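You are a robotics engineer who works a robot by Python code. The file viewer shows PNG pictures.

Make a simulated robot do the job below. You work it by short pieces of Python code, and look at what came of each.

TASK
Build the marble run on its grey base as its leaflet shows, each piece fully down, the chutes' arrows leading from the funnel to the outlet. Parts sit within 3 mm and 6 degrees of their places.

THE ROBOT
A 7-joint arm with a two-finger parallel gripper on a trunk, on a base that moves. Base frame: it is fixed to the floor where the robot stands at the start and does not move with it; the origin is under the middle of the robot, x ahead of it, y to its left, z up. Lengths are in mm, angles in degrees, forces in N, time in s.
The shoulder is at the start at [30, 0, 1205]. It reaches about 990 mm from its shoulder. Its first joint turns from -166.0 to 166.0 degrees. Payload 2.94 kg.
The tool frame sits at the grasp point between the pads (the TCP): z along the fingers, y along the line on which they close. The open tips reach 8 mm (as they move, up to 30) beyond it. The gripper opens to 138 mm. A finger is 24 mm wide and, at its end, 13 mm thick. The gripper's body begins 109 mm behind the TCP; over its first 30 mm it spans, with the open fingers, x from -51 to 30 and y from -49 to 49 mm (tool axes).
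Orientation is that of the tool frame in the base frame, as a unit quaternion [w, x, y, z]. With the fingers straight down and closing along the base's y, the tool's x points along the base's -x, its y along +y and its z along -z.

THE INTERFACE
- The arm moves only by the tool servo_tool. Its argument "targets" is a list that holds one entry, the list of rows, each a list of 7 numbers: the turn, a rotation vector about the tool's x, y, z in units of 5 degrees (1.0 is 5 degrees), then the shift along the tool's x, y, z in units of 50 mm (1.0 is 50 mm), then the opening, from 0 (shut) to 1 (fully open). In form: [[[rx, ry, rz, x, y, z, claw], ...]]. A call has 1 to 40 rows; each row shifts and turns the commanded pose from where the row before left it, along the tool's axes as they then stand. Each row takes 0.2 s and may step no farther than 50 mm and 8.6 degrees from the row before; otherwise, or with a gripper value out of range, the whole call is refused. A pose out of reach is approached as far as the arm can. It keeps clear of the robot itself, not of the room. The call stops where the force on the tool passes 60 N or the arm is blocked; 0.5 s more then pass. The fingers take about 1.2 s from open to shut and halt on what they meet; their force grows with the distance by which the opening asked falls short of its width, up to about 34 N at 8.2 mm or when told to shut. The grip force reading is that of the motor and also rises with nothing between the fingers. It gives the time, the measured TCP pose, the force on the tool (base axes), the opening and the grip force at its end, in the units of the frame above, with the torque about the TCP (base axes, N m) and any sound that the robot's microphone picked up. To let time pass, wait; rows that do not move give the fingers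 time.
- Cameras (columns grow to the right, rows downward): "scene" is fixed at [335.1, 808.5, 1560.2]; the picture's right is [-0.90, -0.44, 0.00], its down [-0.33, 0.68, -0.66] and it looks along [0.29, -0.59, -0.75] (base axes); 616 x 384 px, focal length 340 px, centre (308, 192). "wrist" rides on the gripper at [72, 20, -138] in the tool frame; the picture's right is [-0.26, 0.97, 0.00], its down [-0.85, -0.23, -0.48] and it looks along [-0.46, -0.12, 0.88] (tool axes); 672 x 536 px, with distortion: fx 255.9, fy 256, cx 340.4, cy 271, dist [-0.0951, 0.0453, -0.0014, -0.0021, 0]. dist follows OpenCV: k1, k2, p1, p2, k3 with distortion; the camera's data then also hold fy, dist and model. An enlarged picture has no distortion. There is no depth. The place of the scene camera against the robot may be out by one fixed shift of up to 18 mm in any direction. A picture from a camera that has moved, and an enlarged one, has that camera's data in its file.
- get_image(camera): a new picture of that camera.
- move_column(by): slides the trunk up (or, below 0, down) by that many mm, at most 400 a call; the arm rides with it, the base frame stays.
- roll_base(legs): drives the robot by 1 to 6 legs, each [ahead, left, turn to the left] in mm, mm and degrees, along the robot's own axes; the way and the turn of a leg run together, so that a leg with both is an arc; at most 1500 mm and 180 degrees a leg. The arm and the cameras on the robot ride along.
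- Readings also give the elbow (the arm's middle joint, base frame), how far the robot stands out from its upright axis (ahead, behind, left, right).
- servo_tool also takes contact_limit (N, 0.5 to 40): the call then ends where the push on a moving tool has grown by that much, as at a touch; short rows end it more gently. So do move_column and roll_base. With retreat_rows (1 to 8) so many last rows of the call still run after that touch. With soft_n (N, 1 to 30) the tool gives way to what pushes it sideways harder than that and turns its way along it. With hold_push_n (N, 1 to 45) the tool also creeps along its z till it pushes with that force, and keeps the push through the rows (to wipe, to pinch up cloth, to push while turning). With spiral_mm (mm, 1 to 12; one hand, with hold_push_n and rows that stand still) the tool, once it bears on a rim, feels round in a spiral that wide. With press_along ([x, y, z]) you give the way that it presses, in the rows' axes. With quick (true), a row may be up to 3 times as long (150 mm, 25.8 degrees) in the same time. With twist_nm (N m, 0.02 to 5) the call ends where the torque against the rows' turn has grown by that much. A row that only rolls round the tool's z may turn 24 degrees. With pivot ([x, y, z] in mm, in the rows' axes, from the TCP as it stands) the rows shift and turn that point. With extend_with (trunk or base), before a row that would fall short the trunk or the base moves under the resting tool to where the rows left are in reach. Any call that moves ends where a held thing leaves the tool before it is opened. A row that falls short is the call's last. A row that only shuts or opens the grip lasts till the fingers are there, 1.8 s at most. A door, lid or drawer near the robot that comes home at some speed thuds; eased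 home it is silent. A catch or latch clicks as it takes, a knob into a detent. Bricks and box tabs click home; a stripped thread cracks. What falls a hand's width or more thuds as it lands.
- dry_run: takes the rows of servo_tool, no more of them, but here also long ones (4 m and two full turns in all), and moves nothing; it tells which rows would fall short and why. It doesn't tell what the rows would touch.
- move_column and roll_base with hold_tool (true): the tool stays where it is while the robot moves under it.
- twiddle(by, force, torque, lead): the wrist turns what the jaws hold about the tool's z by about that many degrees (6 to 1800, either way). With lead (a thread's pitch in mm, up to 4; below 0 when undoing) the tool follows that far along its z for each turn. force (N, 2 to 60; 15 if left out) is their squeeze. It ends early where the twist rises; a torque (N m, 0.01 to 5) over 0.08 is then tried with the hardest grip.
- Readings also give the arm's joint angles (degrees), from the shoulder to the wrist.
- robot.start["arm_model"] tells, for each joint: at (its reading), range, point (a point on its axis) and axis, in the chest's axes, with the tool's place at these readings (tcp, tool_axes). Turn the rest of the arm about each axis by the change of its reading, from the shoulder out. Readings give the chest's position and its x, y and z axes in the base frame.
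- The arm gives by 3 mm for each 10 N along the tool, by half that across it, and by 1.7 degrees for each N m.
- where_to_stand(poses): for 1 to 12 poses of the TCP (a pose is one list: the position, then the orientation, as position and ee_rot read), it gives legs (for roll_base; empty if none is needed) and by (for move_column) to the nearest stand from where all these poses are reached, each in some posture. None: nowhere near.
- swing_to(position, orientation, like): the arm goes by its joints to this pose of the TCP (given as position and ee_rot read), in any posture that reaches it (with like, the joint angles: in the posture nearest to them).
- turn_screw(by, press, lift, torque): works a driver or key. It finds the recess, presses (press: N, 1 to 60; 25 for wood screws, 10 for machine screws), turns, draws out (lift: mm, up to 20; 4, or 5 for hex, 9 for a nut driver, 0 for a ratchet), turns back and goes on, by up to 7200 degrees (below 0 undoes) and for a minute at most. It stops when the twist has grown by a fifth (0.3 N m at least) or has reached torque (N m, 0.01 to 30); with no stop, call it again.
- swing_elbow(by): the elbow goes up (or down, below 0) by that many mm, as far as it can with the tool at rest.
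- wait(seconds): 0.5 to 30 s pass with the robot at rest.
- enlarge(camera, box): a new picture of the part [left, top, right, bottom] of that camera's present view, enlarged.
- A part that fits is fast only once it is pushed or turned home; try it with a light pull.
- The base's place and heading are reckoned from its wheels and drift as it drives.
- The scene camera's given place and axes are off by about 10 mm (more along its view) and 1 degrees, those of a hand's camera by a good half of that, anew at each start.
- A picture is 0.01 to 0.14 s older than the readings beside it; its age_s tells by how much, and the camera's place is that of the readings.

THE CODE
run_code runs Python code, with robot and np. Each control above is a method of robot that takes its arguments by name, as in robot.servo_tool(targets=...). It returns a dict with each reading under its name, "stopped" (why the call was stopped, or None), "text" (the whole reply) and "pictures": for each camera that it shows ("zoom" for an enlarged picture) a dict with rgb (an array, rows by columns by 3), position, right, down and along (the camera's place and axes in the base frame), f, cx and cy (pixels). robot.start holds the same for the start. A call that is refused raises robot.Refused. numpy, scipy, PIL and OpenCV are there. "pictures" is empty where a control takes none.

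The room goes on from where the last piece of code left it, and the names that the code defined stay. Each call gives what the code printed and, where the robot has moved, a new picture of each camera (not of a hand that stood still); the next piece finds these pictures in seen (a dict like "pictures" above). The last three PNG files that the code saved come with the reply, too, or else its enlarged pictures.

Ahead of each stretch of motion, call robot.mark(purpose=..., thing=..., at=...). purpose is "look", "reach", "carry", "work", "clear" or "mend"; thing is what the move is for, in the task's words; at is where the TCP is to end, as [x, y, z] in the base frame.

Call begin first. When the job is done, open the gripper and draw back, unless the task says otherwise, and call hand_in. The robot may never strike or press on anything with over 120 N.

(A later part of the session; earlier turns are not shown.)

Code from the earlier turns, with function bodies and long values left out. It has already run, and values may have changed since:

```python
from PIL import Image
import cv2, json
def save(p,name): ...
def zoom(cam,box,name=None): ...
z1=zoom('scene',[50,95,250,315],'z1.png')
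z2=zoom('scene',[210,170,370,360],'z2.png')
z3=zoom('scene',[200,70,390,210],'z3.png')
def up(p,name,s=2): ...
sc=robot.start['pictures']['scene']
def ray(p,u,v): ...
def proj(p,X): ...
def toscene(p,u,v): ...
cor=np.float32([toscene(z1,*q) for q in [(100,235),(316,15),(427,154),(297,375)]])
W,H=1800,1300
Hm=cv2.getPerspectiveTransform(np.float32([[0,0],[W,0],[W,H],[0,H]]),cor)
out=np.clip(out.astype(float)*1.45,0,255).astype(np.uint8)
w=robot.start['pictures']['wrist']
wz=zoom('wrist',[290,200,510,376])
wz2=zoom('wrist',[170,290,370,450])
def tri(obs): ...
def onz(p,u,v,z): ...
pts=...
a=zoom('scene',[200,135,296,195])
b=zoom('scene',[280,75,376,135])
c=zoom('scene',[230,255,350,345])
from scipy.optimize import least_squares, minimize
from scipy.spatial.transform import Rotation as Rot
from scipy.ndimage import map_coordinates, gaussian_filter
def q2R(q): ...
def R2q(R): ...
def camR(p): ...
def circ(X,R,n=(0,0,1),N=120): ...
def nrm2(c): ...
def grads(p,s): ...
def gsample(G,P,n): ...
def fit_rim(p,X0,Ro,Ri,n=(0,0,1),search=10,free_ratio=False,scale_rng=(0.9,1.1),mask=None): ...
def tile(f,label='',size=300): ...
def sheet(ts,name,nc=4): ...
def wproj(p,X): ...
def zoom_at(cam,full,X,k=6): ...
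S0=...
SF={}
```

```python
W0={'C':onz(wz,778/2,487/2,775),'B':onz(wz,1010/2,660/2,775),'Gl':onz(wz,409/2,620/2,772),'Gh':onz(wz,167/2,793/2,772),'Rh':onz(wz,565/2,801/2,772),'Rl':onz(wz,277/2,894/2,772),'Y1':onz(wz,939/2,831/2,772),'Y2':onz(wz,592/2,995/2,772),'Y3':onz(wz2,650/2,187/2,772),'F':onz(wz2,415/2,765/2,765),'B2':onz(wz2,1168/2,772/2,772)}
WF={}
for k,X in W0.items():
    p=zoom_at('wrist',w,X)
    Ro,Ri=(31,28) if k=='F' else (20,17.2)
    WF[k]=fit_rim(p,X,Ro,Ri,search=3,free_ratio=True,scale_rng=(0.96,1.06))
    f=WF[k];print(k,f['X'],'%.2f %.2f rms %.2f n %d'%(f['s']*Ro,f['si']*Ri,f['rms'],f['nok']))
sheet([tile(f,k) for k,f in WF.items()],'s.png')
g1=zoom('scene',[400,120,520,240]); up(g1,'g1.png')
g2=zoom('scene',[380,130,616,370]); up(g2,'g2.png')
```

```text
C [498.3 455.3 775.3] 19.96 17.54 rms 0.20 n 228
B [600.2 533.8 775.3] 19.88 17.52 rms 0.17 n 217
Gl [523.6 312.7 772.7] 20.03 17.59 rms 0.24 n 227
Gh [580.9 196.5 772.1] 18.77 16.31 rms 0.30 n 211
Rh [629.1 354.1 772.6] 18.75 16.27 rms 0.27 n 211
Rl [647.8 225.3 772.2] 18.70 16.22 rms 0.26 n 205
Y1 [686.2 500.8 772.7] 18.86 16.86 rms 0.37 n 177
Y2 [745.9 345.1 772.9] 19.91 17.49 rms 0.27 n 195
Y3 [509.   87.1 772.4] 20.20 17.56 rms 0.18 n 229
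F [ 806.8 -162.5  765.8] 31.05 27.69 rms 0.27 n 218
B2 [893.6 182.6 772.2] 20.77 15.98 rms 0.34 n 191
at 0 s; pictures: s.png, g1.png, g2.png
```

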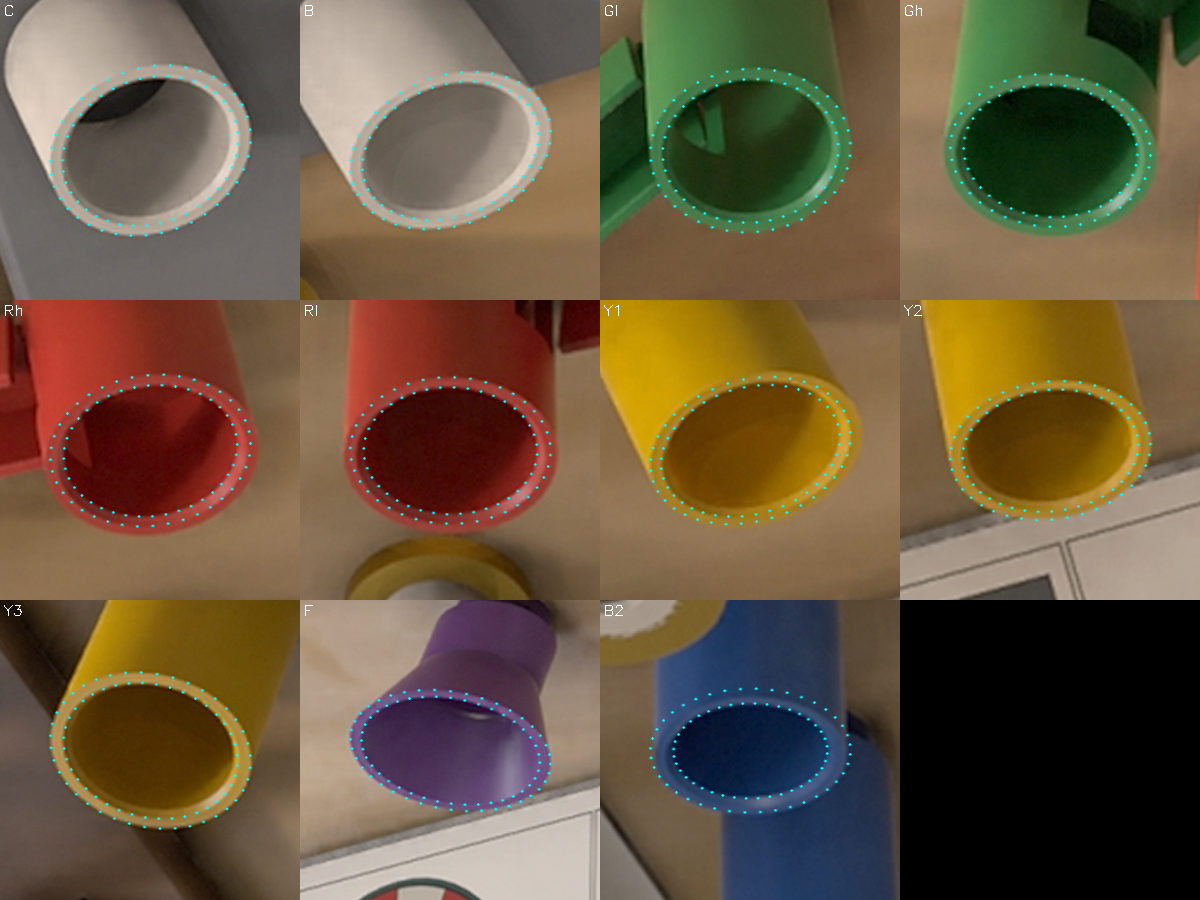

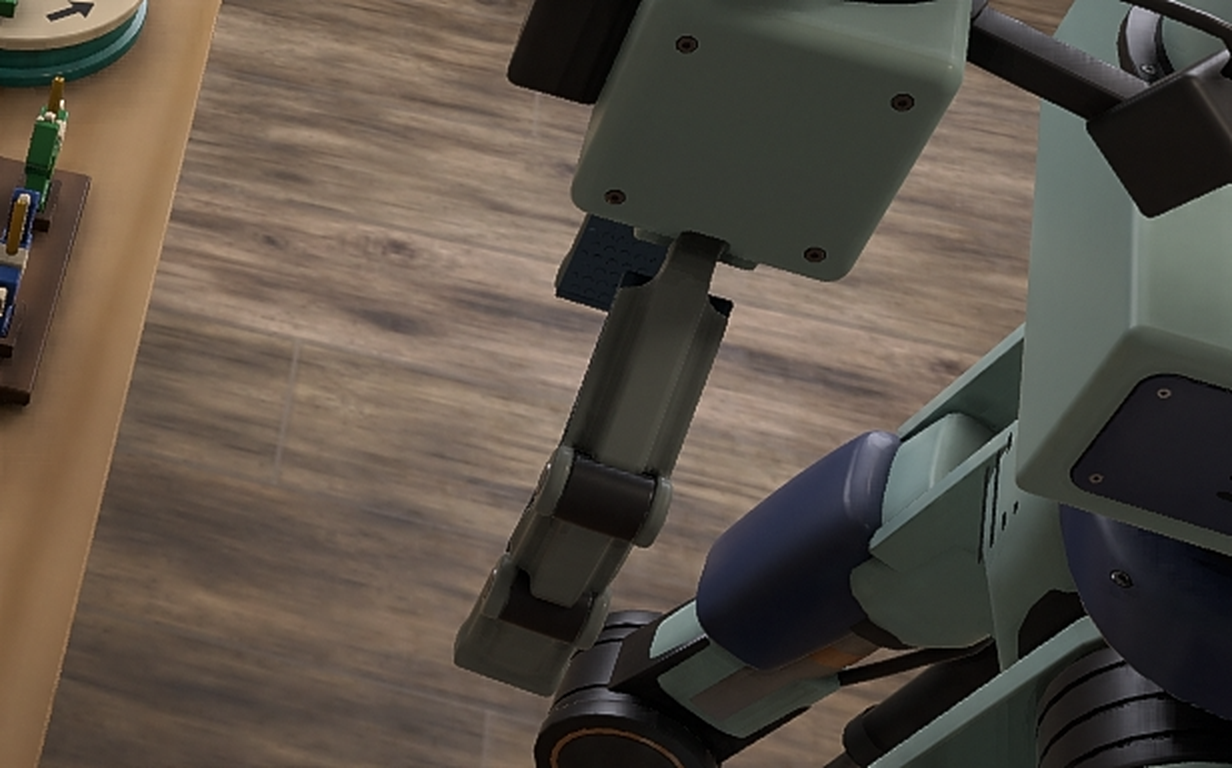

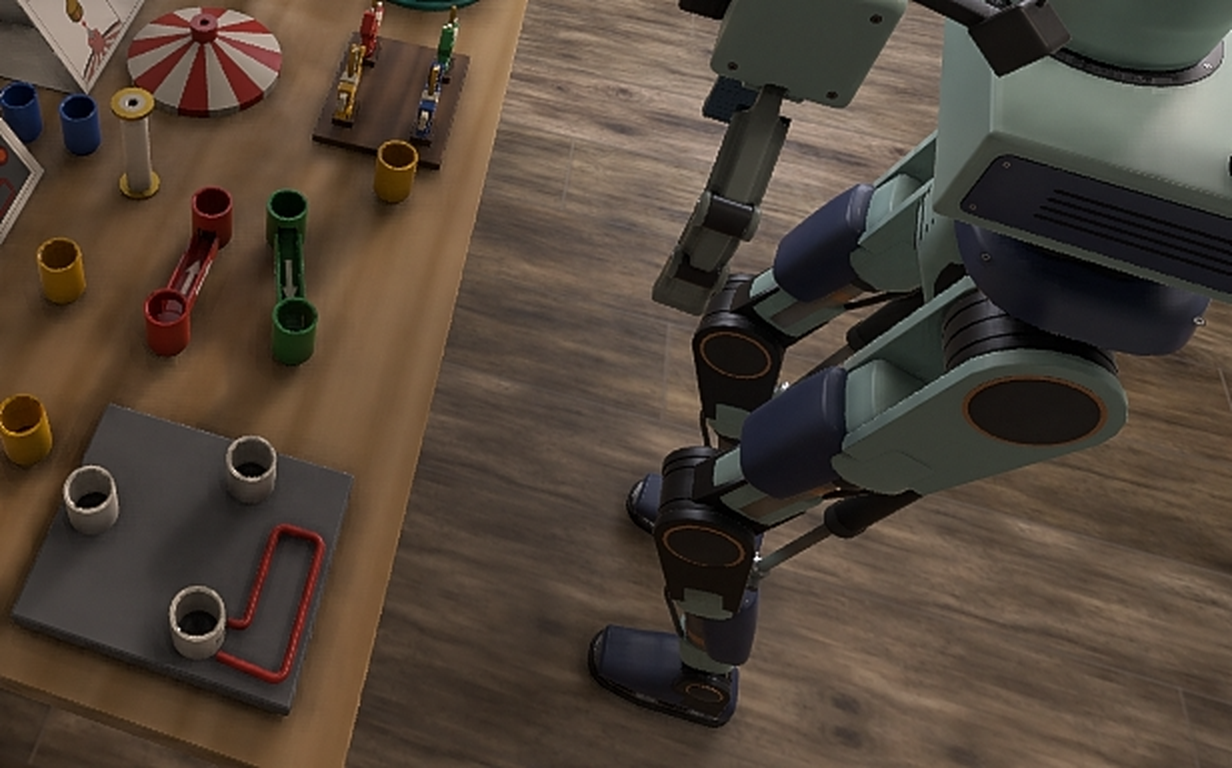

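```python
def tube_pts(p,X,kind='tube',n=(0,0,1),N=72,wall=30):
    n=np.array(n,float);n/=np.linalg.norm(n)
    o=np.array(p['position']);v=o-X;vp=v-n*(v@n);d=np.linalg.norm(vp);a=vp/d;b=np.cross(n,a)
    def arc(R,z,t0,t1,M):
        t=np.linspace(t0,t1,M,endpoint=False)+(t1-t0)/M/2
        P=X+n*z+R*(np.outer(np.cos(t),a)+np.outer(np.sin(t),b));T=np.outer(-np.sin(t),a)+np.outer(np.cos(t),b)
        return P,T
    if kind=='tube':
        L=[arc(20,0,0,2*np.pi,N),arc(17.5,0,0,2*np.pi,N),arc(16,-1.5,0.3*np.pi,1.7*np.pi,int(N*0.7))]
        if wall and d>21:
            ph=np.arccos(20/d);zz=np.linspace(-2,-wall,N//4)
            for s in (1,-1):
                L.append((X+20*(np.cos(ph)*a+s*np.sin(ph)*b)+np.outer(zz,n),np.tile(n,(len(zz),1))))
    else:
        L=[arc(31,0,0,2*np.pi,N),arc(27.8,0,0,2*np.pi,N)]
    P=np.vstack([l[0] for l in L]);T=np.vstack([l[1] for l in L])
    c=proj(p,P);t=proj(p,P+0.01*T)-c;nn=np.stack([t[:,1],-t[:,0]],1);nn/=np.linalg.norm(nn,axis=1)[:,None]+1e-12
    return c,nn
def grads2(p,s):
    im=np.asarray(p['rgb']).astype(float)+6
    L=np.log(im);m=L.mean(2,keepdims=True);ch=np.concatenate([m*1.5,(L-m)*1.5],2)
    return [gaussian_filter(ch[...,k],s,order=(0,1)) for k in range(4)],[gaussian_filter(ch[...,k],s,order=(1,0)) for k in range(4)]
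def gs2(G,P,n):
    co=[P[...,1],P[...,0]];s=0
    for gx,gy in zip(*G):
        s=s+(map_coordinates(gx,co,order=1,cval=0)*n[...,0]+map_coordinates(gy,co,order=1,cval=0)*n[...,1])**2
    return np.sqrt(s)
def fit_tube(p,X0,kind='tube',n=(0,0,1),search=5,ds=0.04,wall=30):
    X0=np.array(X0,float);o=np.array(p['position']);Rc=camR(p);dep=(X0-o)@Rc[:,2];mm=dep/p['f']
    sg=max(0.9,0.15/mm)
    G=grads2(p,max(1.2,0.35/mm));stp=max(1.0,0.3/mm)
    st=np.arange(-search/mm,search/mm+stp/2,stp);du,dv=np.meshgrid(st,st);D=np.stack([du.ravel(),dv.ravel()],1)
    cand=[]
    for s in np.arange(-ds,ds+1e-9,0.0133):
        c,nn=tube_pts(p,o+(X0-o)*(1+s),kind,n,24,wall)
        v=np.sqrt(gs2(G,c[None]+D[:,None],nn[None])).mean(1);i=v.argmax();cand.append((v[i],D[i,0]*mm,D[i,1]*mm,s*30))
    cand.sort(reverse=True);G=grads2(p,sg)
    def pos(x): return o+(X0+Rc[:,0]*x[0]+Rc[:,1]*x[1]-o)*(1+x[2]/30)
    def cost(x):
        c,nn=tube_pts(p,pos(x),kind,n,96,wall);return -np.sqrt(gs2(G,c,nn)).mean()
    rs=[minimize(cost,c[1:],method='Nelder-Mead',options=dict(initial_simplex=np.array(c[1:])+np.vstack([np.zeros(3),np.eye(3)*0.3]),xatol=0.005,fatol=1e-6)) for c in cand[:3]]
    r=min(rs,key=lambda r:r.fun);X=pos(r.x)
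    return dict(X=X,Xc=(X-o)@Rc,score=-r.fun,cs=[tube_pts(p,X,kind,n,120,wall)[0]],p=p,kind=kind)
SF2={};WF2={}
for k,f in SF.items():
    o=sc['position'];SF2[k]=fit_tube(f['p'],o+(f['X']-o)*1.02,'fun' if k=='F' else 'tube',search=2)
    print('s',k,SF2[k]['X'],round(SF2[k]['score'],3))
for k,f in WF.items():
    WF2[k]=fit_tube(f['p'],f['X'],'fun' if k=='F' else 'tube',search=2)
    print('w',k,WF2[k]['X'],round(WF2[k]['score'],3))
sheet([tile(f,k,240) for k,f in SF2.items()]+[tile(f,'w'+k,240) for k,f in WF2.items()],'s.png',6)
```

```text
s A [495.3 560.5 770.4] 0.579
s B [615.4 512.5 772.6] 0.602
s C [514.1 431.2 768.3] 0.571
s Gl [538.6 291.1 770.9] 0.623
s Gh [598.3 176.1 771.1] 0.708
s Rh [643.9 335.3 775.5] 0.619
s Rl [663.8 207.7 775. ] 0.711
s Y1 [698.5 482.5 776.8] 0.629
s Y2 [759.4 328.7 778.4] 0.67
s Y3 [526.5  67.9 770.1] 0.819
s B1 [845.9 155.1 777.3] 0.692
s B2 [910.3 168.7 779.9] 0.689
s B3 [1041.   116.   727.5] 0.342
s Ol [ 753.9 -269.8  769.7] 0.744
s Oh [ 769.5 -398.3  769.6] 0.833
s F [ 830.5 -178.4  766.2] 0.689
w C [497.7 455.1 776.3] 0.536
w B [599.8 533.6 775.8] 0.483
w Gl [520.7 313.  776.9] 0.578
w Gh [581.6 196.2 773. ] 0.603
w Rh [629.3 354.1 773.8] 0.571
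w Rl [648.8 225.  772.7] 0.632
w Y1 [686.3 501.9 772.9] 0.6
w Y2 [744.9 345.  773.7] 0.64
w Y3 [505.7  89.9 777.2] 0.74
w F [ 809.  -164.5  764.1] 0.533
w B2 [895.6 182.1 772.2] 0.594
at 0 s; pictures: s.png
```

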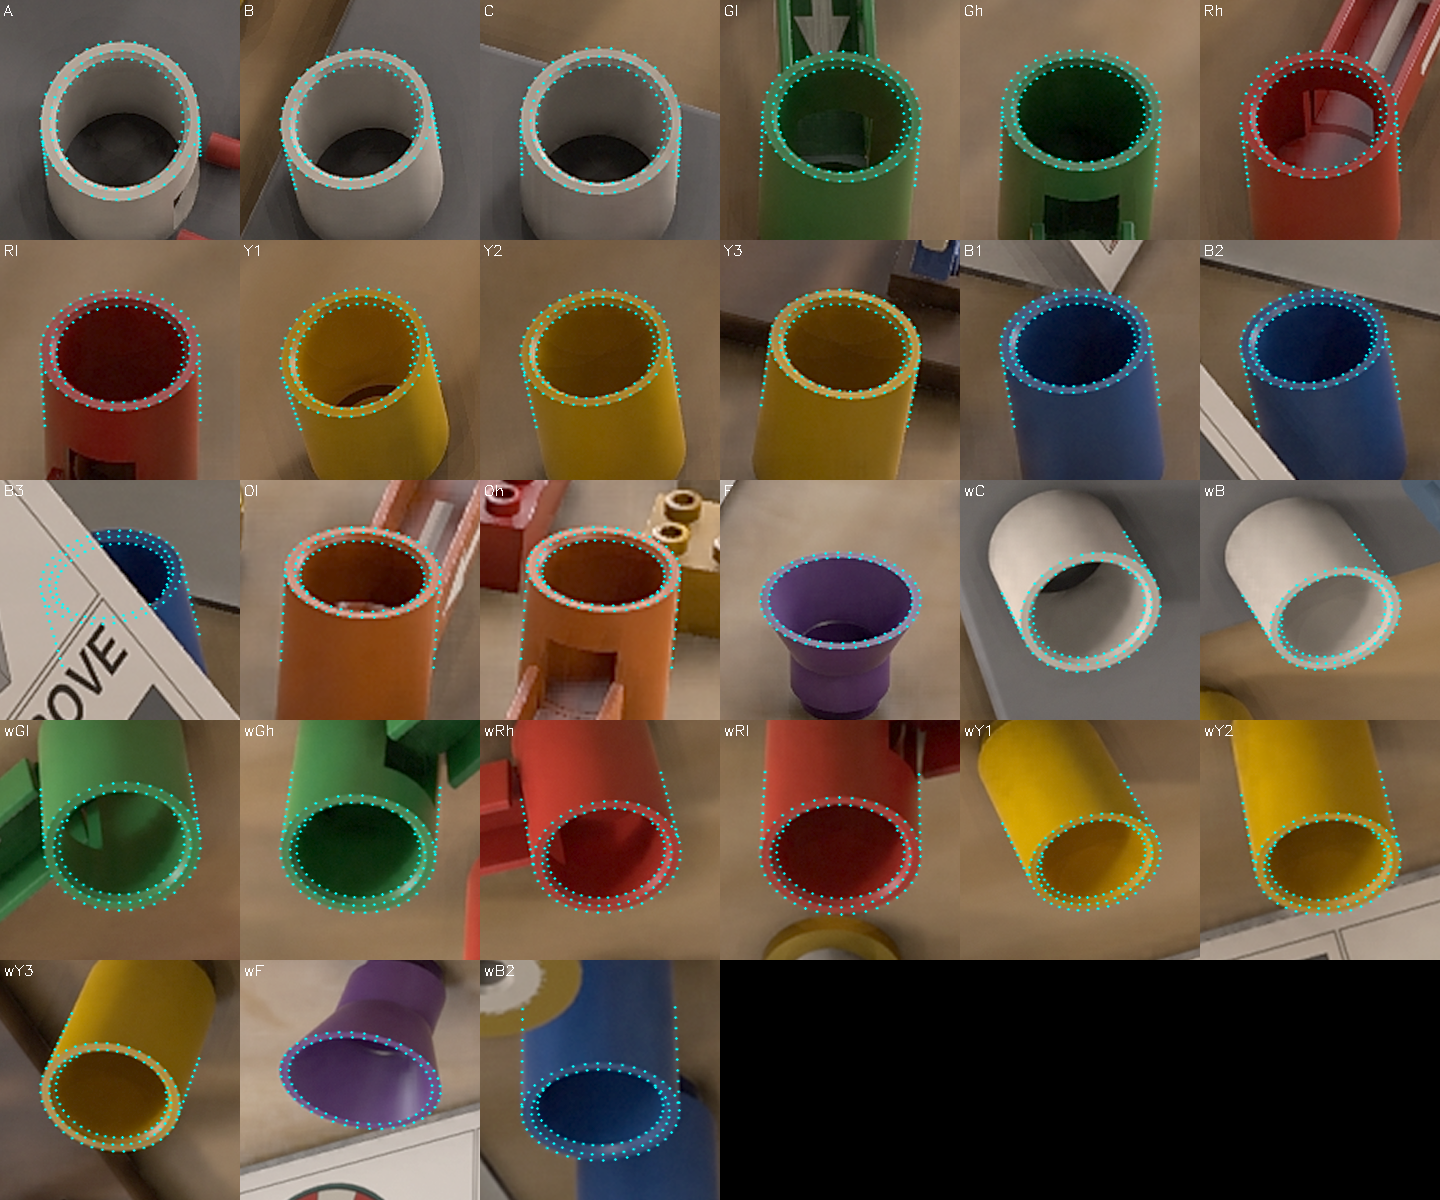

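```python
pr=zoom('wrist',[425,210,545,330]); up(pr,'pr.png')
pl=zoom('wrist',[135,265,265,405]); up(pl,'pl.png')
Rt0=q2R(robot.start['ee_rot']);P0=np.array(robot.start['position'])
for p in (pr,pl):
    for x in (-12,12):
        for y in (-69.1,69.1):
            print(x,y,2*proj(p,P0+Rt0@np.array([x,y,8])))
print((w['position']-P0)@Rt0); print(np.array2string(Rt0.T@camR(w),precision=4))
```

```text
-12 -69.1 [-1376.8   836.9]
-12 69.1 [329.9 440.4]
12 -69.1 [-1507.9   593. ]
12 69.1 [307.8 139.9]
-12 -69.1 [1078.6  296. ]
-12 69.1 [2543.9  -44.4]
12 -69.1 [965.9  86.6]
12 69.1 [2524.9 -302.4]
[  74.4   19.8 -138.6]
[[-0.2624 -0.849  -0.4586]
 [ 0.965  -0.2308 -0.1249]
 [ 0.0002 -0.4753  0.8798]]
at 0 s; pictures: pr.png, pl.png
```

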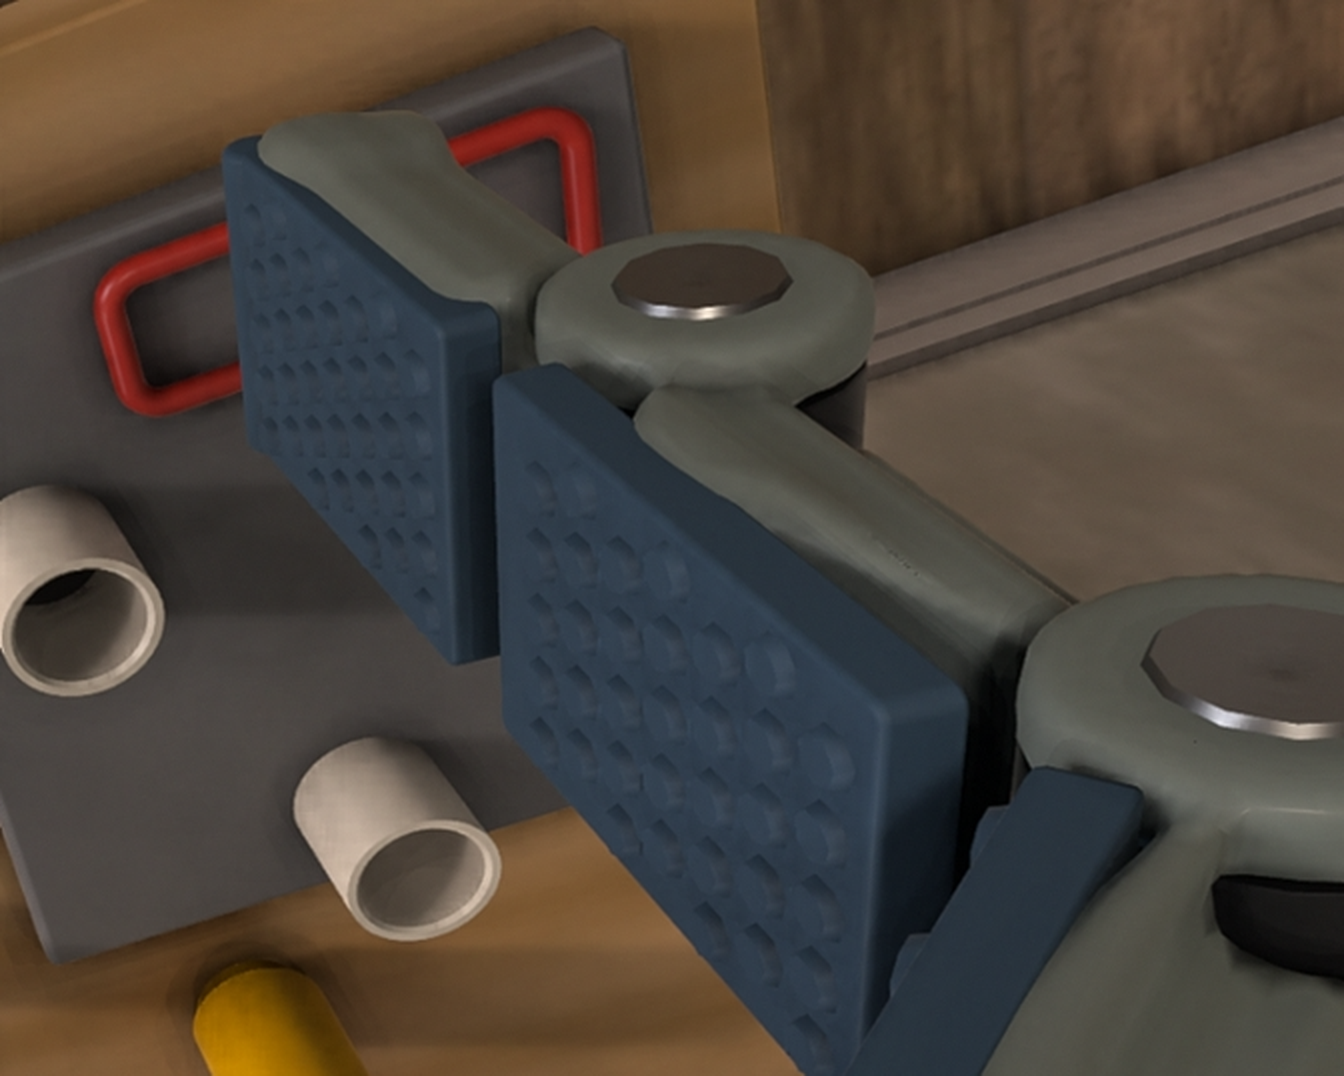

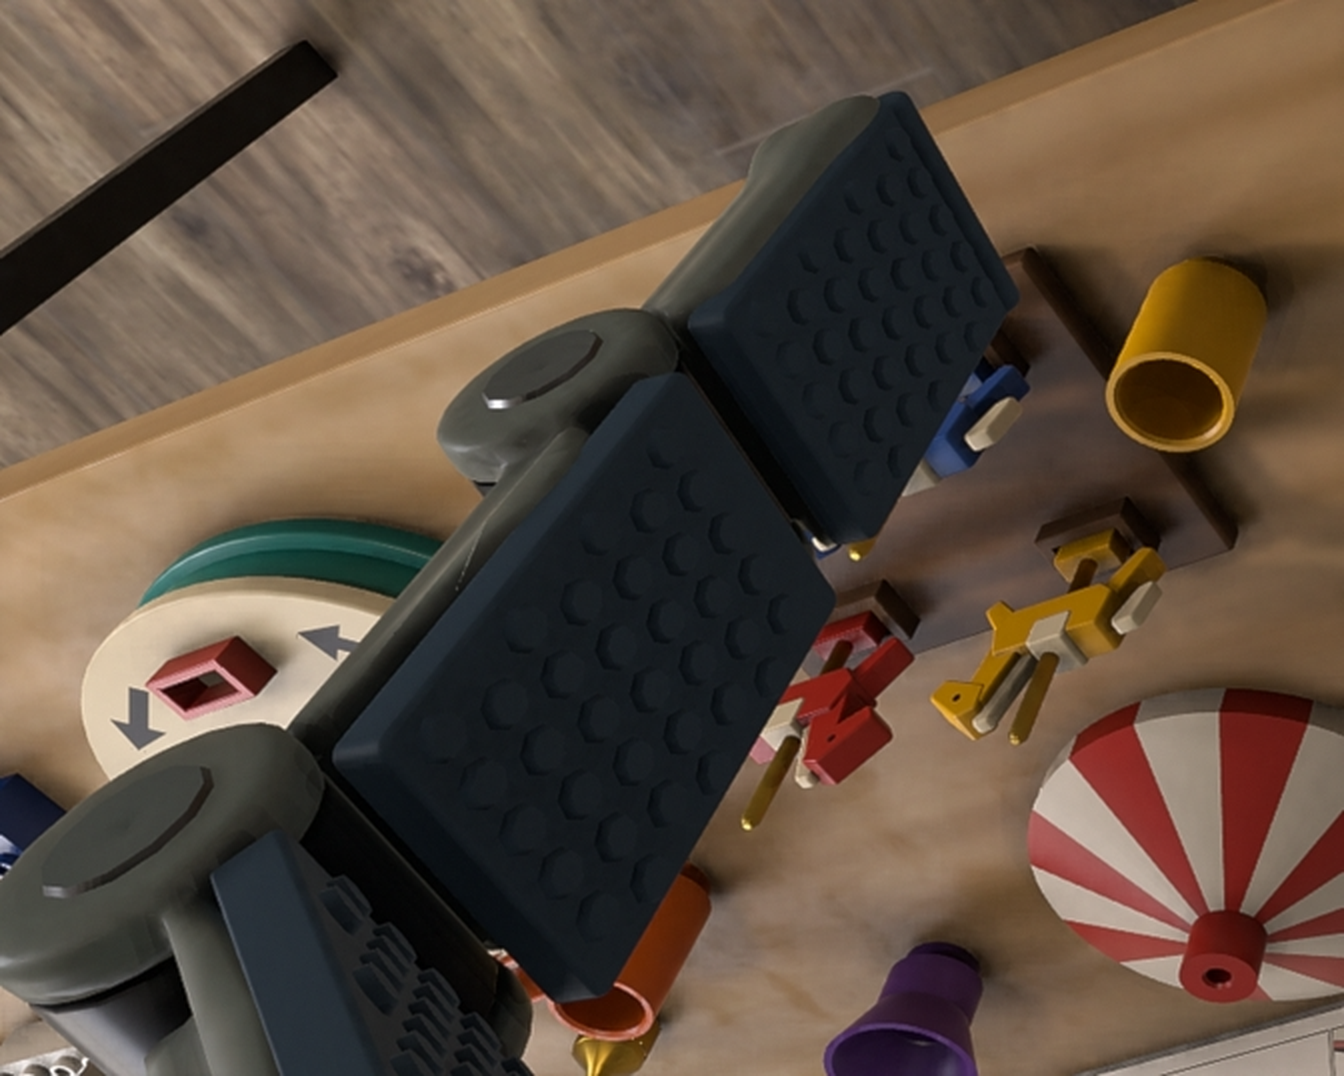

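```python
CP0=(w['position']-P0)@Rt0; CR0=Rt0.T@camR(w)
def dirc(p,u,v): return np.array([(u-p['cx'])/p['f'],(v-p['cy'])/p['f']])
pads=[(pr,1,1,0,(222,145)),(pr,1,-1,0,(248,447)),(pr,1,1,1,(440,328)),(pr,1,-1,1,(452,665)),(pr,1,1,2,(494,380)),(pr,1,-1,2,(503,725)),(pr,1,1,3,(882,712)),
(pl,-1,1,0,(905,90)),(pl,-1,-1,0,(1020,300)),(pl,-1,1,1,(722,335)),(pl,-1,-1,1,(872,540)),(pl,-1,1,2,(683,372)),(pl,-1,-1,2,(836,603)),(pl,-1,1,3,(380,762)),(pl,-1,-1,3,(607,995))]
def wcam(c): return CP0+c[3:6], Rot.from_rotvec(np.radians(c[:3])).as_matrix()@CR0
def scam(c): return sc['position']+c[3:6], Rot.from_rotvec(np.radians(c[:3])).as_matrix()@camR(sc)
def padres(c,g):
    cp,cR=wcam(c);r=[]
    for p,sy,sx,i,uv in pads:
        X=np.array([sx*g[0],sy*(g[5] if i<2 else g[6]),g[1+i]]);Xc=(X-cp)@cR
        r+=list((Xc[:2]/Xc[2]-dirc(p,uv[0]/2-0.25,uv[1]/2-0.25))*Xc[2]/0.25)
    return np.array(r+[(g[1]-8)/0.7,(g[5]-69.1)/0.5])
r=least_squares(lambda x:np.concatenate([padres(x[:6],x[6:]),x[:3]/0.6,x[3:6]/5]),np.array([0]*6+[12,8,-20,-22,-50,69,69.]))
print(np.round(r.x,2).tolist());print(r.fun)
gp=r.x[6:]
names=[k for k in SF2 if k!='B3']
def obsres(Xc,m,sa,sd):
    return [(Xc[0]/Xc[2]-m[0]/m[2])*Xc[2]/sa,(Xc[1]/Xc[2]-m[1]/m[2])*Xc[2]/sa,(np.linalg.norm(Xc)/np.linalg.norm(m)-1)/sd]
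def grp(k): return 0 if k in 'ABC' and len(k)==1 else (2 if k=='F' else 1)
def ba(x):
    cw,cs,g,zs=x[:6],x[6:12],x[12:19],x[19:22];xy=x[22:].reshape(-1,2)
    r=list(padres(cw,g))+list(cw[:3]/0.6)+list(cw[3:]/4)+list(cs[:3]/1)+list(cs[3:]/12)
    sp,sR=scam(cs);cp,cR=wcam(cw)
    for k,q in zip(names,xy):
        X=np.append(q,zs[grp(k)])
        r+=obsres((X-sp)@sR,SF2[k]['Xc'],0.25,0.005 if k!='F' else 0.1)
        if k in WF2: r+=obsres(((X-P0)@Rt0-cp)@cR,WF2[k]['Xc'],0.25,0.005 if k!='F' else 0.1)
    return np.array(r)
x0=np.concatenate([r.x[:6],np.zeros(6),gp,[775,773,765],np.ravel([SF2[k]['X'][:2] for k in names])])
rb=least_squares(ba,x0,loss='soft_l1');x=rb.x
print(np.round(x[:22],2).tolist());print(np.sqrt(np.mean(rb.fun**2)))
PT={k:np.append(q,x[19+grp(k)]) for k,q in zip(names,x[22:].reshape(-1,2))}
for k in PT:print(k,PT[k])
for a_,b_ in ['AB','BC','AC',('Gl','Gh'),('Rl','Rh'),('Ol','Oh')]:
    d=PT[a_]-PT[b_];print(a_,b_,np.linalg.norm(d),np.degrees(np.arctan2(d[1],d[0])))
CW=x[:6].copy();CS=x[6:12].copy()
print(np.sqrt(np.diag(np.linalg.inv(rb.jac.T@rb.jac)))[:24])
```

```text
[-0.44, 0.21, -0.09, -2.11, 4.13, 0.09, 11.43, 8.0, -25.97, -31.73, -65.23, 68.84, 69.47]
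[ 1.   0.9  1.2 -3.6 -1.   1.9 -0.2  2.1 -0.1 -1.   0.5 -0.5 -1.2  0.  -0.1  1.8 -1.6 -1.5  1.5 -3.7  0.4  2.6 -0.5  0.3 -0.1  0.   0.7 -2.2 -0.4  3.  -0.
 -0.5 -0.7  0.3 -0.1 -0.4  0.8  0. ]
[-0.06, -0.43, 0.11, -0.71, 5.47, 0.78, -0.32, 0.88, -0.84, 6.6, 34.32, 6.49, 11.55, 8.0, -26.3, -31.57, -65.26, 68.98, 69.88, 777.94, 777.49, 767.67]
0.971238491817722
A [485.7 588.8 777.9]
B [604.9 539.  777.9]
C [502.2 460.4 777.9]
Gl [525.5 318.3 777.5]
Gh [583.4 202.4 777.5]
Rh [632.4 359.2 777.5]
Rl [650.5 230.9 777.5]
Y1 [689.1 506.4 777.5]
Y2 [748.8 350.1 777.5]
Y3 [510.1  94.6 777.5]
B1 [832.2 175.7 777.5]
B2 [898.1 187.1 777.5]
Ol [ 731.8 -244.   777.5]
Oh [ 745.6 -372.9  777.5]
F [ 812.1 -159.5  767.7]
A B 129.15369733057418 157.3371694722975
B C 129.32908960785113 37.41000466093182
A C 129.38373874935476 97.30634754033773
Gl Gh 129.54030647140308 116.55028074240967
Rl Rh 129.62025862886938 -82.00257332888633
Ol Oh 129.67778166042177 96.12307557960793
[0.1 0.1 0.1 0.7 0.5 1.3 0.1 0.2 0.1 2.6 1.3 3.  0.2 0.7 0.9 0.9 1.  0.5 0.6 1.7 1.8 2.  1.  1.2]
at 0 s; pictures: none, as the robot has not moved
```

```python
def fixs(p):
    q=dict(p);sp,sR=scam(CS);q['position']=sp;q['right'],q['down'],q['along']=sR.T;return q
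def fixw(p):
    q=dict(p);Rt=camR(p)@CR0.T;Pt=np.array(p['position'])-Rt@CP0;cp,cR=wcam(CW)
    q['position']=Pt+Rt@cp;q['right'],q['down'],q['along']=(Rt@cR).T;return q
def overlay(p,Ps,name,s=2,cols=None,gam=0.7):
    im=cv2.resize(np.ascontiguousarray(p['rgb']),None,fx=s,fy=s,interpolation=cv2.INTER_CUBIC);im=(255*(im/255.)**gam).astype(np.uint8)
    for i,P in enumerate(Ps):
        col=[(0,255,255),(255,0,255),(0,255,0),(255,255,0),(255,255,255)][i%5]
        for q in (wproj(p,P)+0.5)*s-0.5:
            if np.abs(q).max()<5000: cv2.circle(im,tuple(np.round(q*16).astype(int).tolist()),16,col,-1,cv2.LINE_AA,4)
    if name: Image.fromarray(im).save(name)
    return im
pa=fixs(a);X=PT['B1']
overlay(pa,[circ(X,20,N=40),circ(X-[0,0,50],20,N=40),circ(X-[0,0,60],15.5,N=40)],'o1.png')
pb=fixs(b);X=PT['Ol'];F=PT['F']
overlay(pb,[np.vstack([circ(X,20,N=40),circ(F,31,N=40)]),np.vstack([circ(X-[0,0,50],20,N=40),circ(F-[0,0,40],20,N=40)]),np.vstack([circ(X-[0,0,60],15.5,N=40),circ(F-[0,0,50],15.5,N=40)])],'o2.png')
lf=zoom('scene',[165,10,325,170]);up(lf,'lf.png')
```

```text
at 0 s; pictures: o1.png, o2.png, lf.png
```

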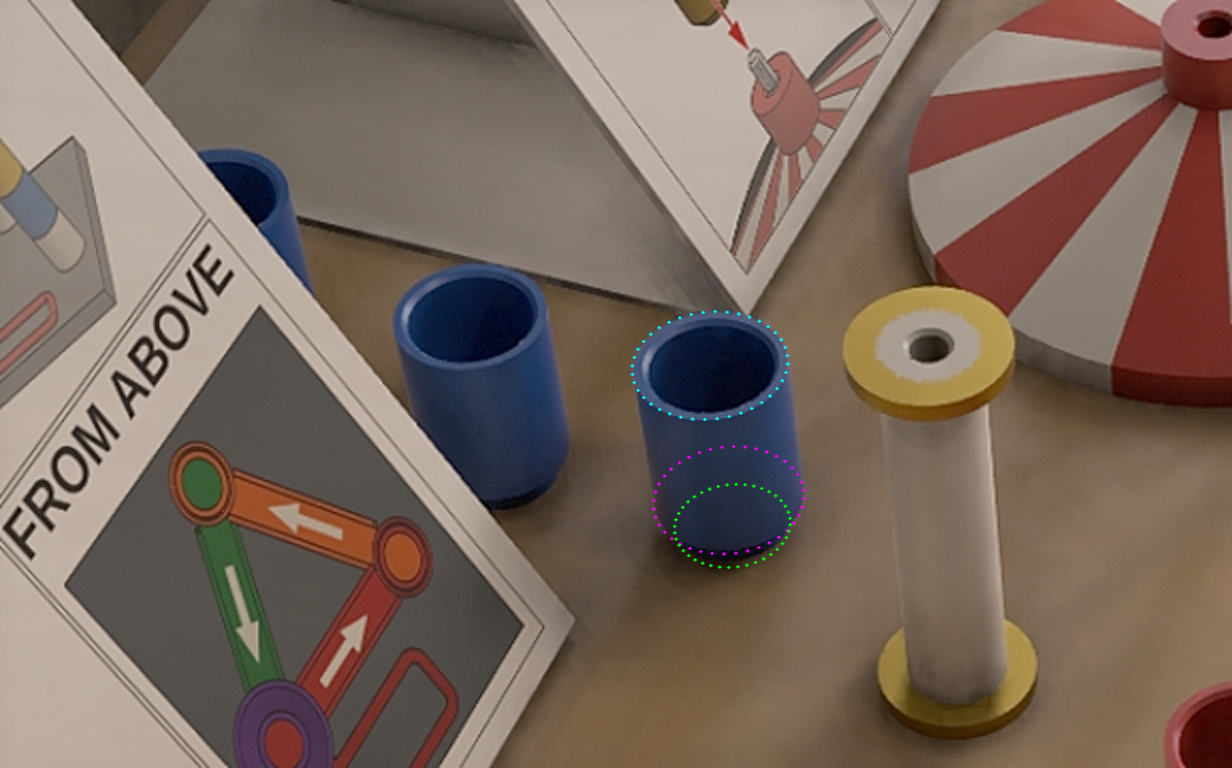

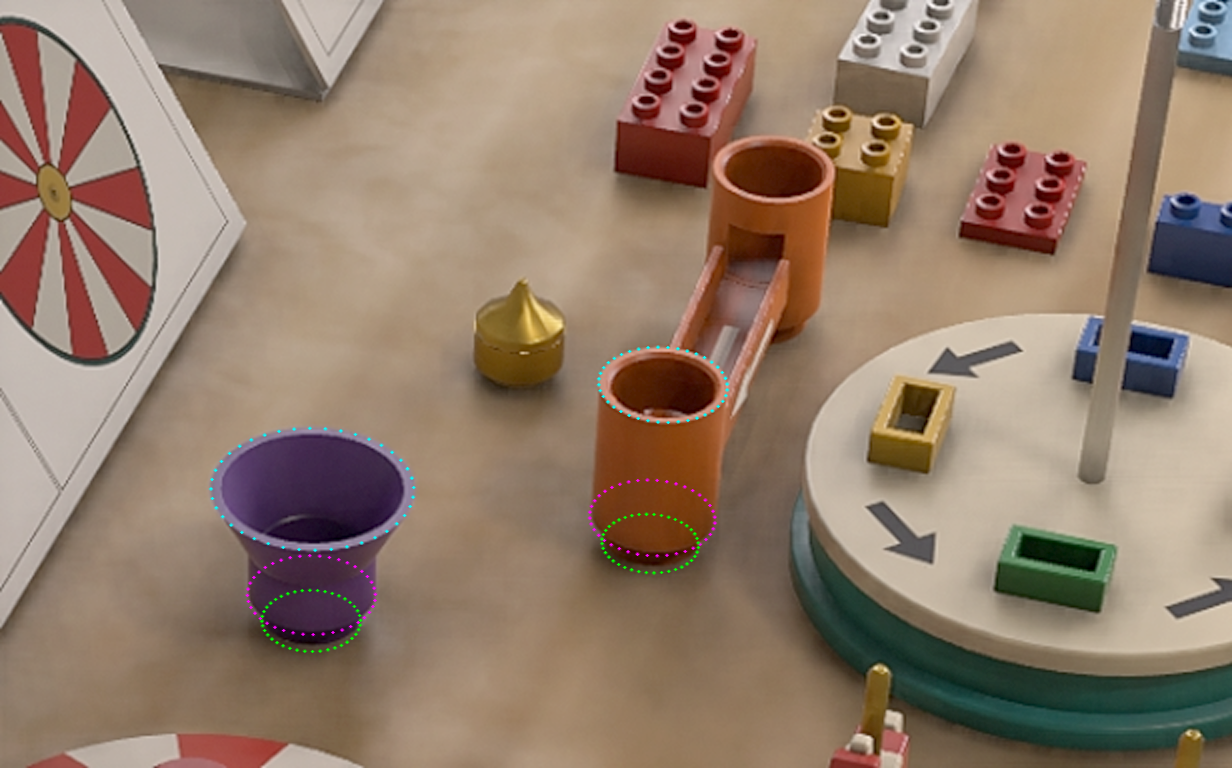

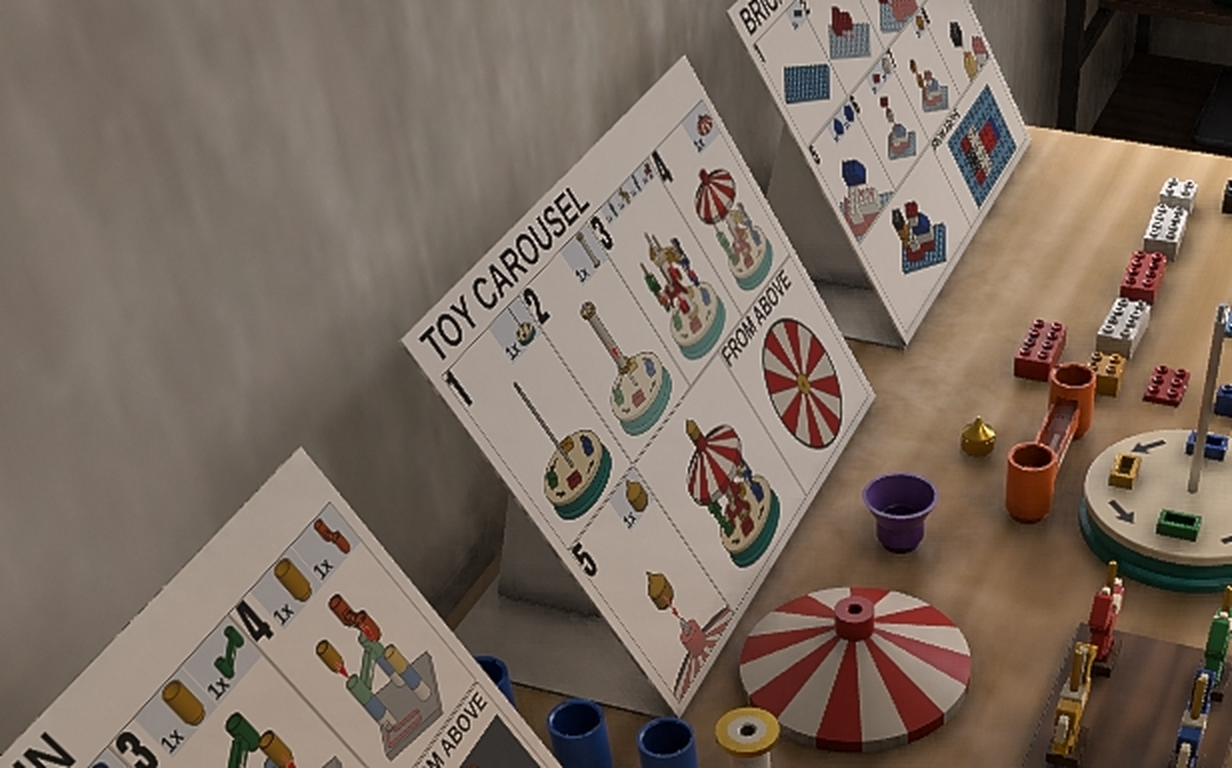

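```python
ZT=720
scf=fixs(sc);lff=fixs(lf);z1f=fixs(z1)
def leaf(p,bl,br,tl,tr):
    BL=onz(p,*bl,ZT+1);BR=onz(p,*br,ZT+1);e=(BR-BL)/np.linalg.norm(BR-BL);o=p['position']
    out=[BL,BR]
    for B_,t in ((BL,tl),(BR,tr)):
        d=ray(p,*t);out.append(o+d*((B_-o)@e)/(d@e))
    return out
LM=leaf(z1f,(297,375),(427,154),(100,235),(316,15));print(LM)
LC=leaf(lff,(681/2,717/2),(876/2,398/2),(401/2,340/2),(685/2,55/2));print(LC)
print('carousel stand edge',onz(pa,300/2,219/2,ZT),onz(pa,740/2,316/2,ZT))
print('table edge',[onz(scf,*q,ZT) for q in [(336,378),(375,217),(416,48),(93,287)]])
print('B3',onz(pa,222/2,195/2,777.5), onz(pa,215/2,198/2,777.5))
print('spool',onz(pa,957/2,675/2,ZT+2), tri([(pa,929/2,345/2),(fixw(wz2),1105/2,700/2)]))
print('carousel pole',onz(pb,1092/2,475/2,ZT+30),onz(pb,1092/2,475/2,ZT+25))
for nm,a_,b_ in [('yhorse',(516,480),(441,200)),('rhorse',(283,555),(455,158))]:
    print(nm,tri([(fixw(wz2),a_[0]/2,a_[1]/2),(fixs(z3),*b_)]))
def Rtool(yaw=0,tilt=0):
    # yaw: heading of the fingers' lean (camera behind); tilt: fingers lean forward
    return Rot.from_euler('z',yaw,degrees=True).as_matrix()@Rot.from_euler('y',-tilt,degrees=True).as_matrix()@np.diag([-1.,1,-1])
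print(Rtool(0,30))
for t in (0,15,30):
    poses=[[975,185,790]+R2q(Rtool(0,t)),[486,589,1100]+R2q(Rtool(30,t)),[740,-310,790]+R2q(Rtool(-80,0)),[812,-160,790]+R2q(Rtool(-30,t))]
    print(t,robot.where_to_stand(poses=poses)['text'])
```

```text
[array([787.4, 676.7, 721. ]), array([850.2, 225.8, 721. ]), array([ 947.4,  699. , 1002. ]), array([1006.2,  247.5, 1001. ])]
[array([867.5, 104.8, 721. ]), array([ 923.4, -342.2,  721. ]), array([1031.7,  125.3, 1000.3]), array([1084.8, -322. , 1003.5])]
carousel stand edge [1003.3  127.1  720. ] [870.1 106.7 720. ]
table edge [array([351.4, 641.2, 720. ]), array([410.1, 170. , 720. ]), array([  555.7, -1001. ,   720. ]), array([1010.5,  714.4,  720. ])]
B3 [982.5 176.9 777.5] [983.5 178.7 777.5]
spool [749.3 200.4 722. ] (array([749.6, 199.7, 839.6]), array([0.1, 0.1]))
carousel pole [ 604.9 -296.5  750. ] [ 606.5 -303.5  745. ]
yhorse (array([583.7,  24.3, 836.7]), array([5.2, 5.2]))
rhorse (array([604.4, -82.6, 823.6]), array([0.5, 0.5]))
[[-0.9  0.   0.5]
 [ 0.   1.   0. ]
 [-0.5  0.  -0.9]]
0 legs: None
by: None
15 legs: [[225.0, 75.0, 0.0]]
by: -100.0
30 legs: [[225.0, 0.0, 0.0]]
by: -100.0
at 0 s; pictures: scene, wrist
```

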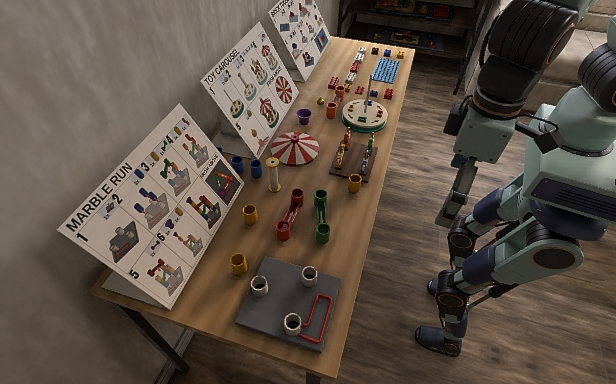

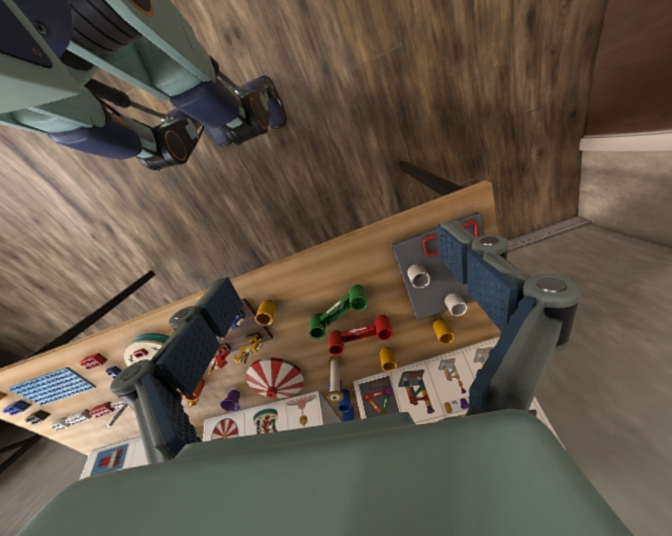

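```python
lg=zoom('wrist',[0,0,300,240]);up(lg,'lg.png')
g2f=fixs(g2)
def ony(p,u,v,y):
    d=ray(p,u,v);o=p['position'];return o+d*(y-o[1])/d[1]
for y in (120,150,180):
    print(y,'knee',ony(g2f,703/2,545/2,y),'hip',ony(g2f,1033/2,410/2,y),'thigh',ony(g2f,745/2,440/2,y-50),ony(g2f,840/2,368/2,y-50),'chestfront',ony(g2f,935/2,215/2,y))
for t in (30,):
  for pos in ([1000,185,780],[1050,185,780],[1100,185,780],[1130,185,780],[1160,185,780],[1200,185,780]):
    r=robot.where_to_stand(poses=[pos+R2q(Rtool(7,t))]);print(pos,r['legs'],r['by'])
```

```text
120 knee [ 61.9 120.  338.3] hip [-79.6 120.  756. ] thigh [ 76.6  70.  497. ] [ 45.4  70.  665.4] chestfront [ 79.6 120.  932.7]
150 knee [ 73.5 150.  389.3] hip [-62.2 150.  789.6] thigh [ 86.9 100.  538.5] [ 56.9 100.  700.4] chestfront [ 90.5 150.  959. ]
180 knee [ 85.1 180.  440.3] hip [-44.7 180.  823.3] thigh [ 97.2 130.  580. ] [ 68.4 130.  735.4] chestfront [101.4 180.  985.4]
[1000, 185, 780] [[300.0, 150.0, 0.0]] -400.0
[1050, 185, 780] [[375.0, 75.0, 0.0]] -400.0
[1100, 185, 780] [[450.0, 0.0, 0.0], [0.0, 0.0, 15.0]] -400.0
[1130, 185, 780] [[450.0, 75.0, 0.0], [0.0, 0.0, 15.0]] -400.0
[1160, 185, 780] [[450.0, 150.0, 0.0], [0.0, 0.0, 15.0]] -400.0
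[1200, 185, 780] [[450.0, 150.0, 0.0], [0.0, 0.0, 15.0]] -400.0
at 0 s; pictures: scene, wrist, lg.png
```

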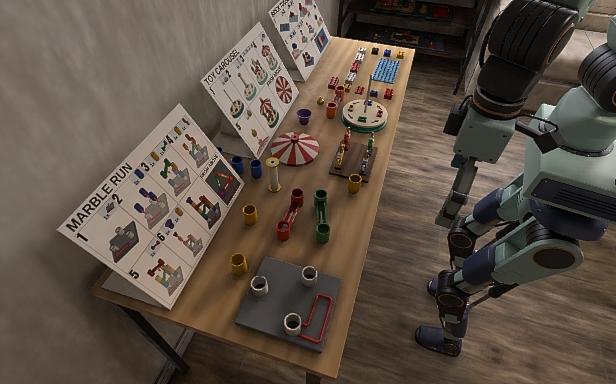

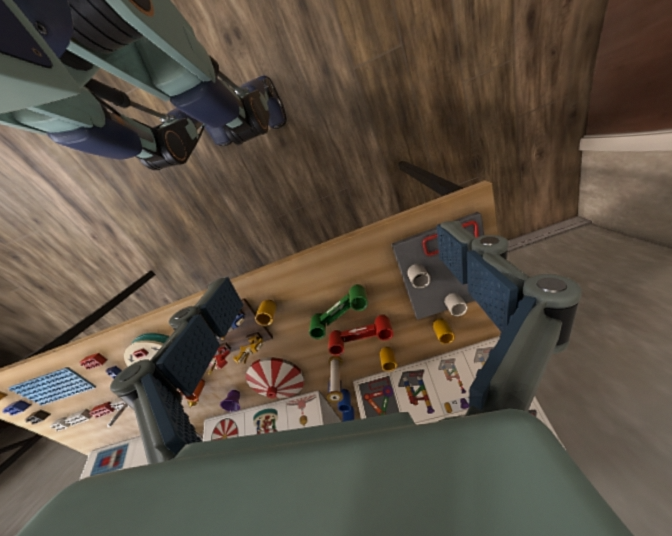

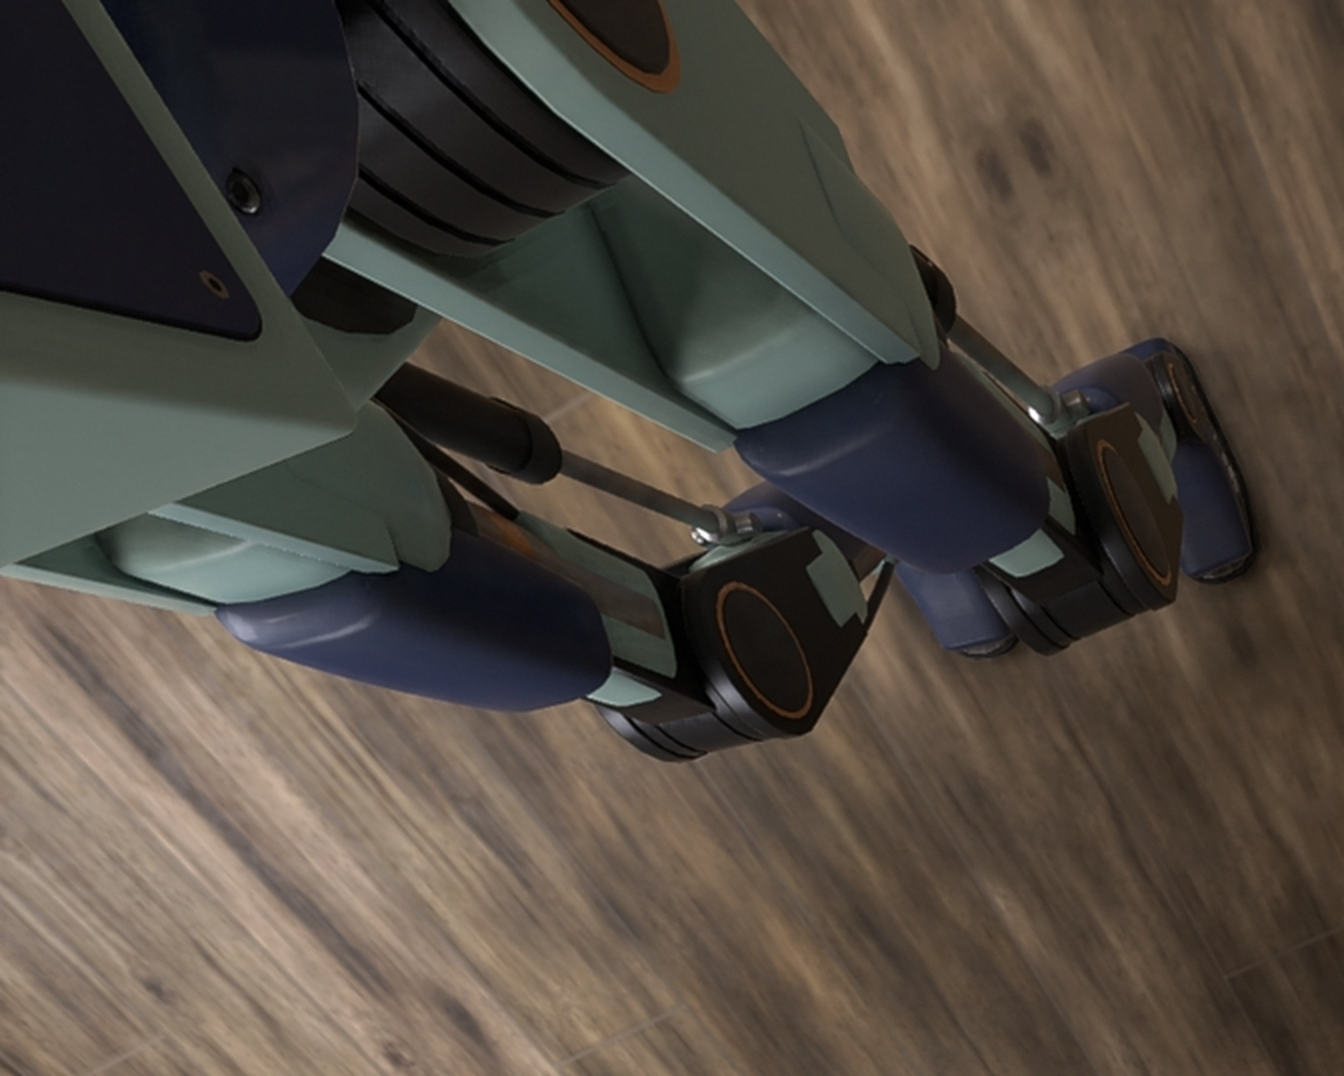

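```python
AM=robot.start['arm_model']
def fk(q,chest=np.array([0.2,1.3,1204.1]),CA=np.eye(3)):
    R=np.eye(3);t=np.zeros(3);J=[]
    for i in range(7):
        ax=np.array(AM['axis'][i]);pt=np.array(AM['point'][i]);J.append(chest+CA@(R@pt+t))
        Ri=Rot.from_rotvec(ax*np.radians(q[i]-AM['at'][i])).as_matrix()
        t=t+R@(pt-Ri@pt);R=R@Ri
    return chest+CA@(R@np.array(AM['tcp'])+t),CA@R@np.array(AM['tool_axes']).T,J
print(fk(AM['at'])[0]);print(fk([0,0,0,0,0,0,0]))
def row(Pa,Ra,Pb,Rb,claw):
    return list(np.degrees(Rot.from_matrix(Ra.T@Rb).as_rotvec())/5)+list(Ra.T@(np.array(Pb)-Pa)/50)+[claw]
stand=np.array([230,80,0.])
for nm,pos,R in [('B3',[977,177,772],Rtool(7,30)),('B3hi',[900,167,900],Rtool(7,30)),('O',[739,-308,764],Rtool(96,0)),('F',[812,-160,765],Rtool(-20,20)),('top',[486,589,1090],Rtool(30,0)),('Y3',[510,95,780],Rtool(7,0))]:
    r=robot.dry_run(targets=[[row(P0,Rt0,np.array(pos)-stand,R,1.0)]]);print(nm,r['text'])
```

```text
[ 261.   342.9 1101.7]
(array([  30.2,    1.4, 2186.1]), array([[ 1., -0.,  0.],
       [ 0.,  1.,  0.],
       [-0., -0.,  1.]]), [array([  30.2,    1.3, 1064.1]), array([  30.2,    1.3, 1204.1]), array([  30.2,    1.3, 1312.1]), array([  64.4,    1.3, 1564.1]), array([  30.2,    1.3, 1676.1]), array([  30.2,    1.4, 1914.1]), array([  30.2,    1.4, 1984.1])])
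B3 every row is in reach
B3hi every row is in reach
O every row is in reach
F every row is in reach
top every row is in reach
Y3 every row is in reach
at 0 s; pictures: scene, wrist
```

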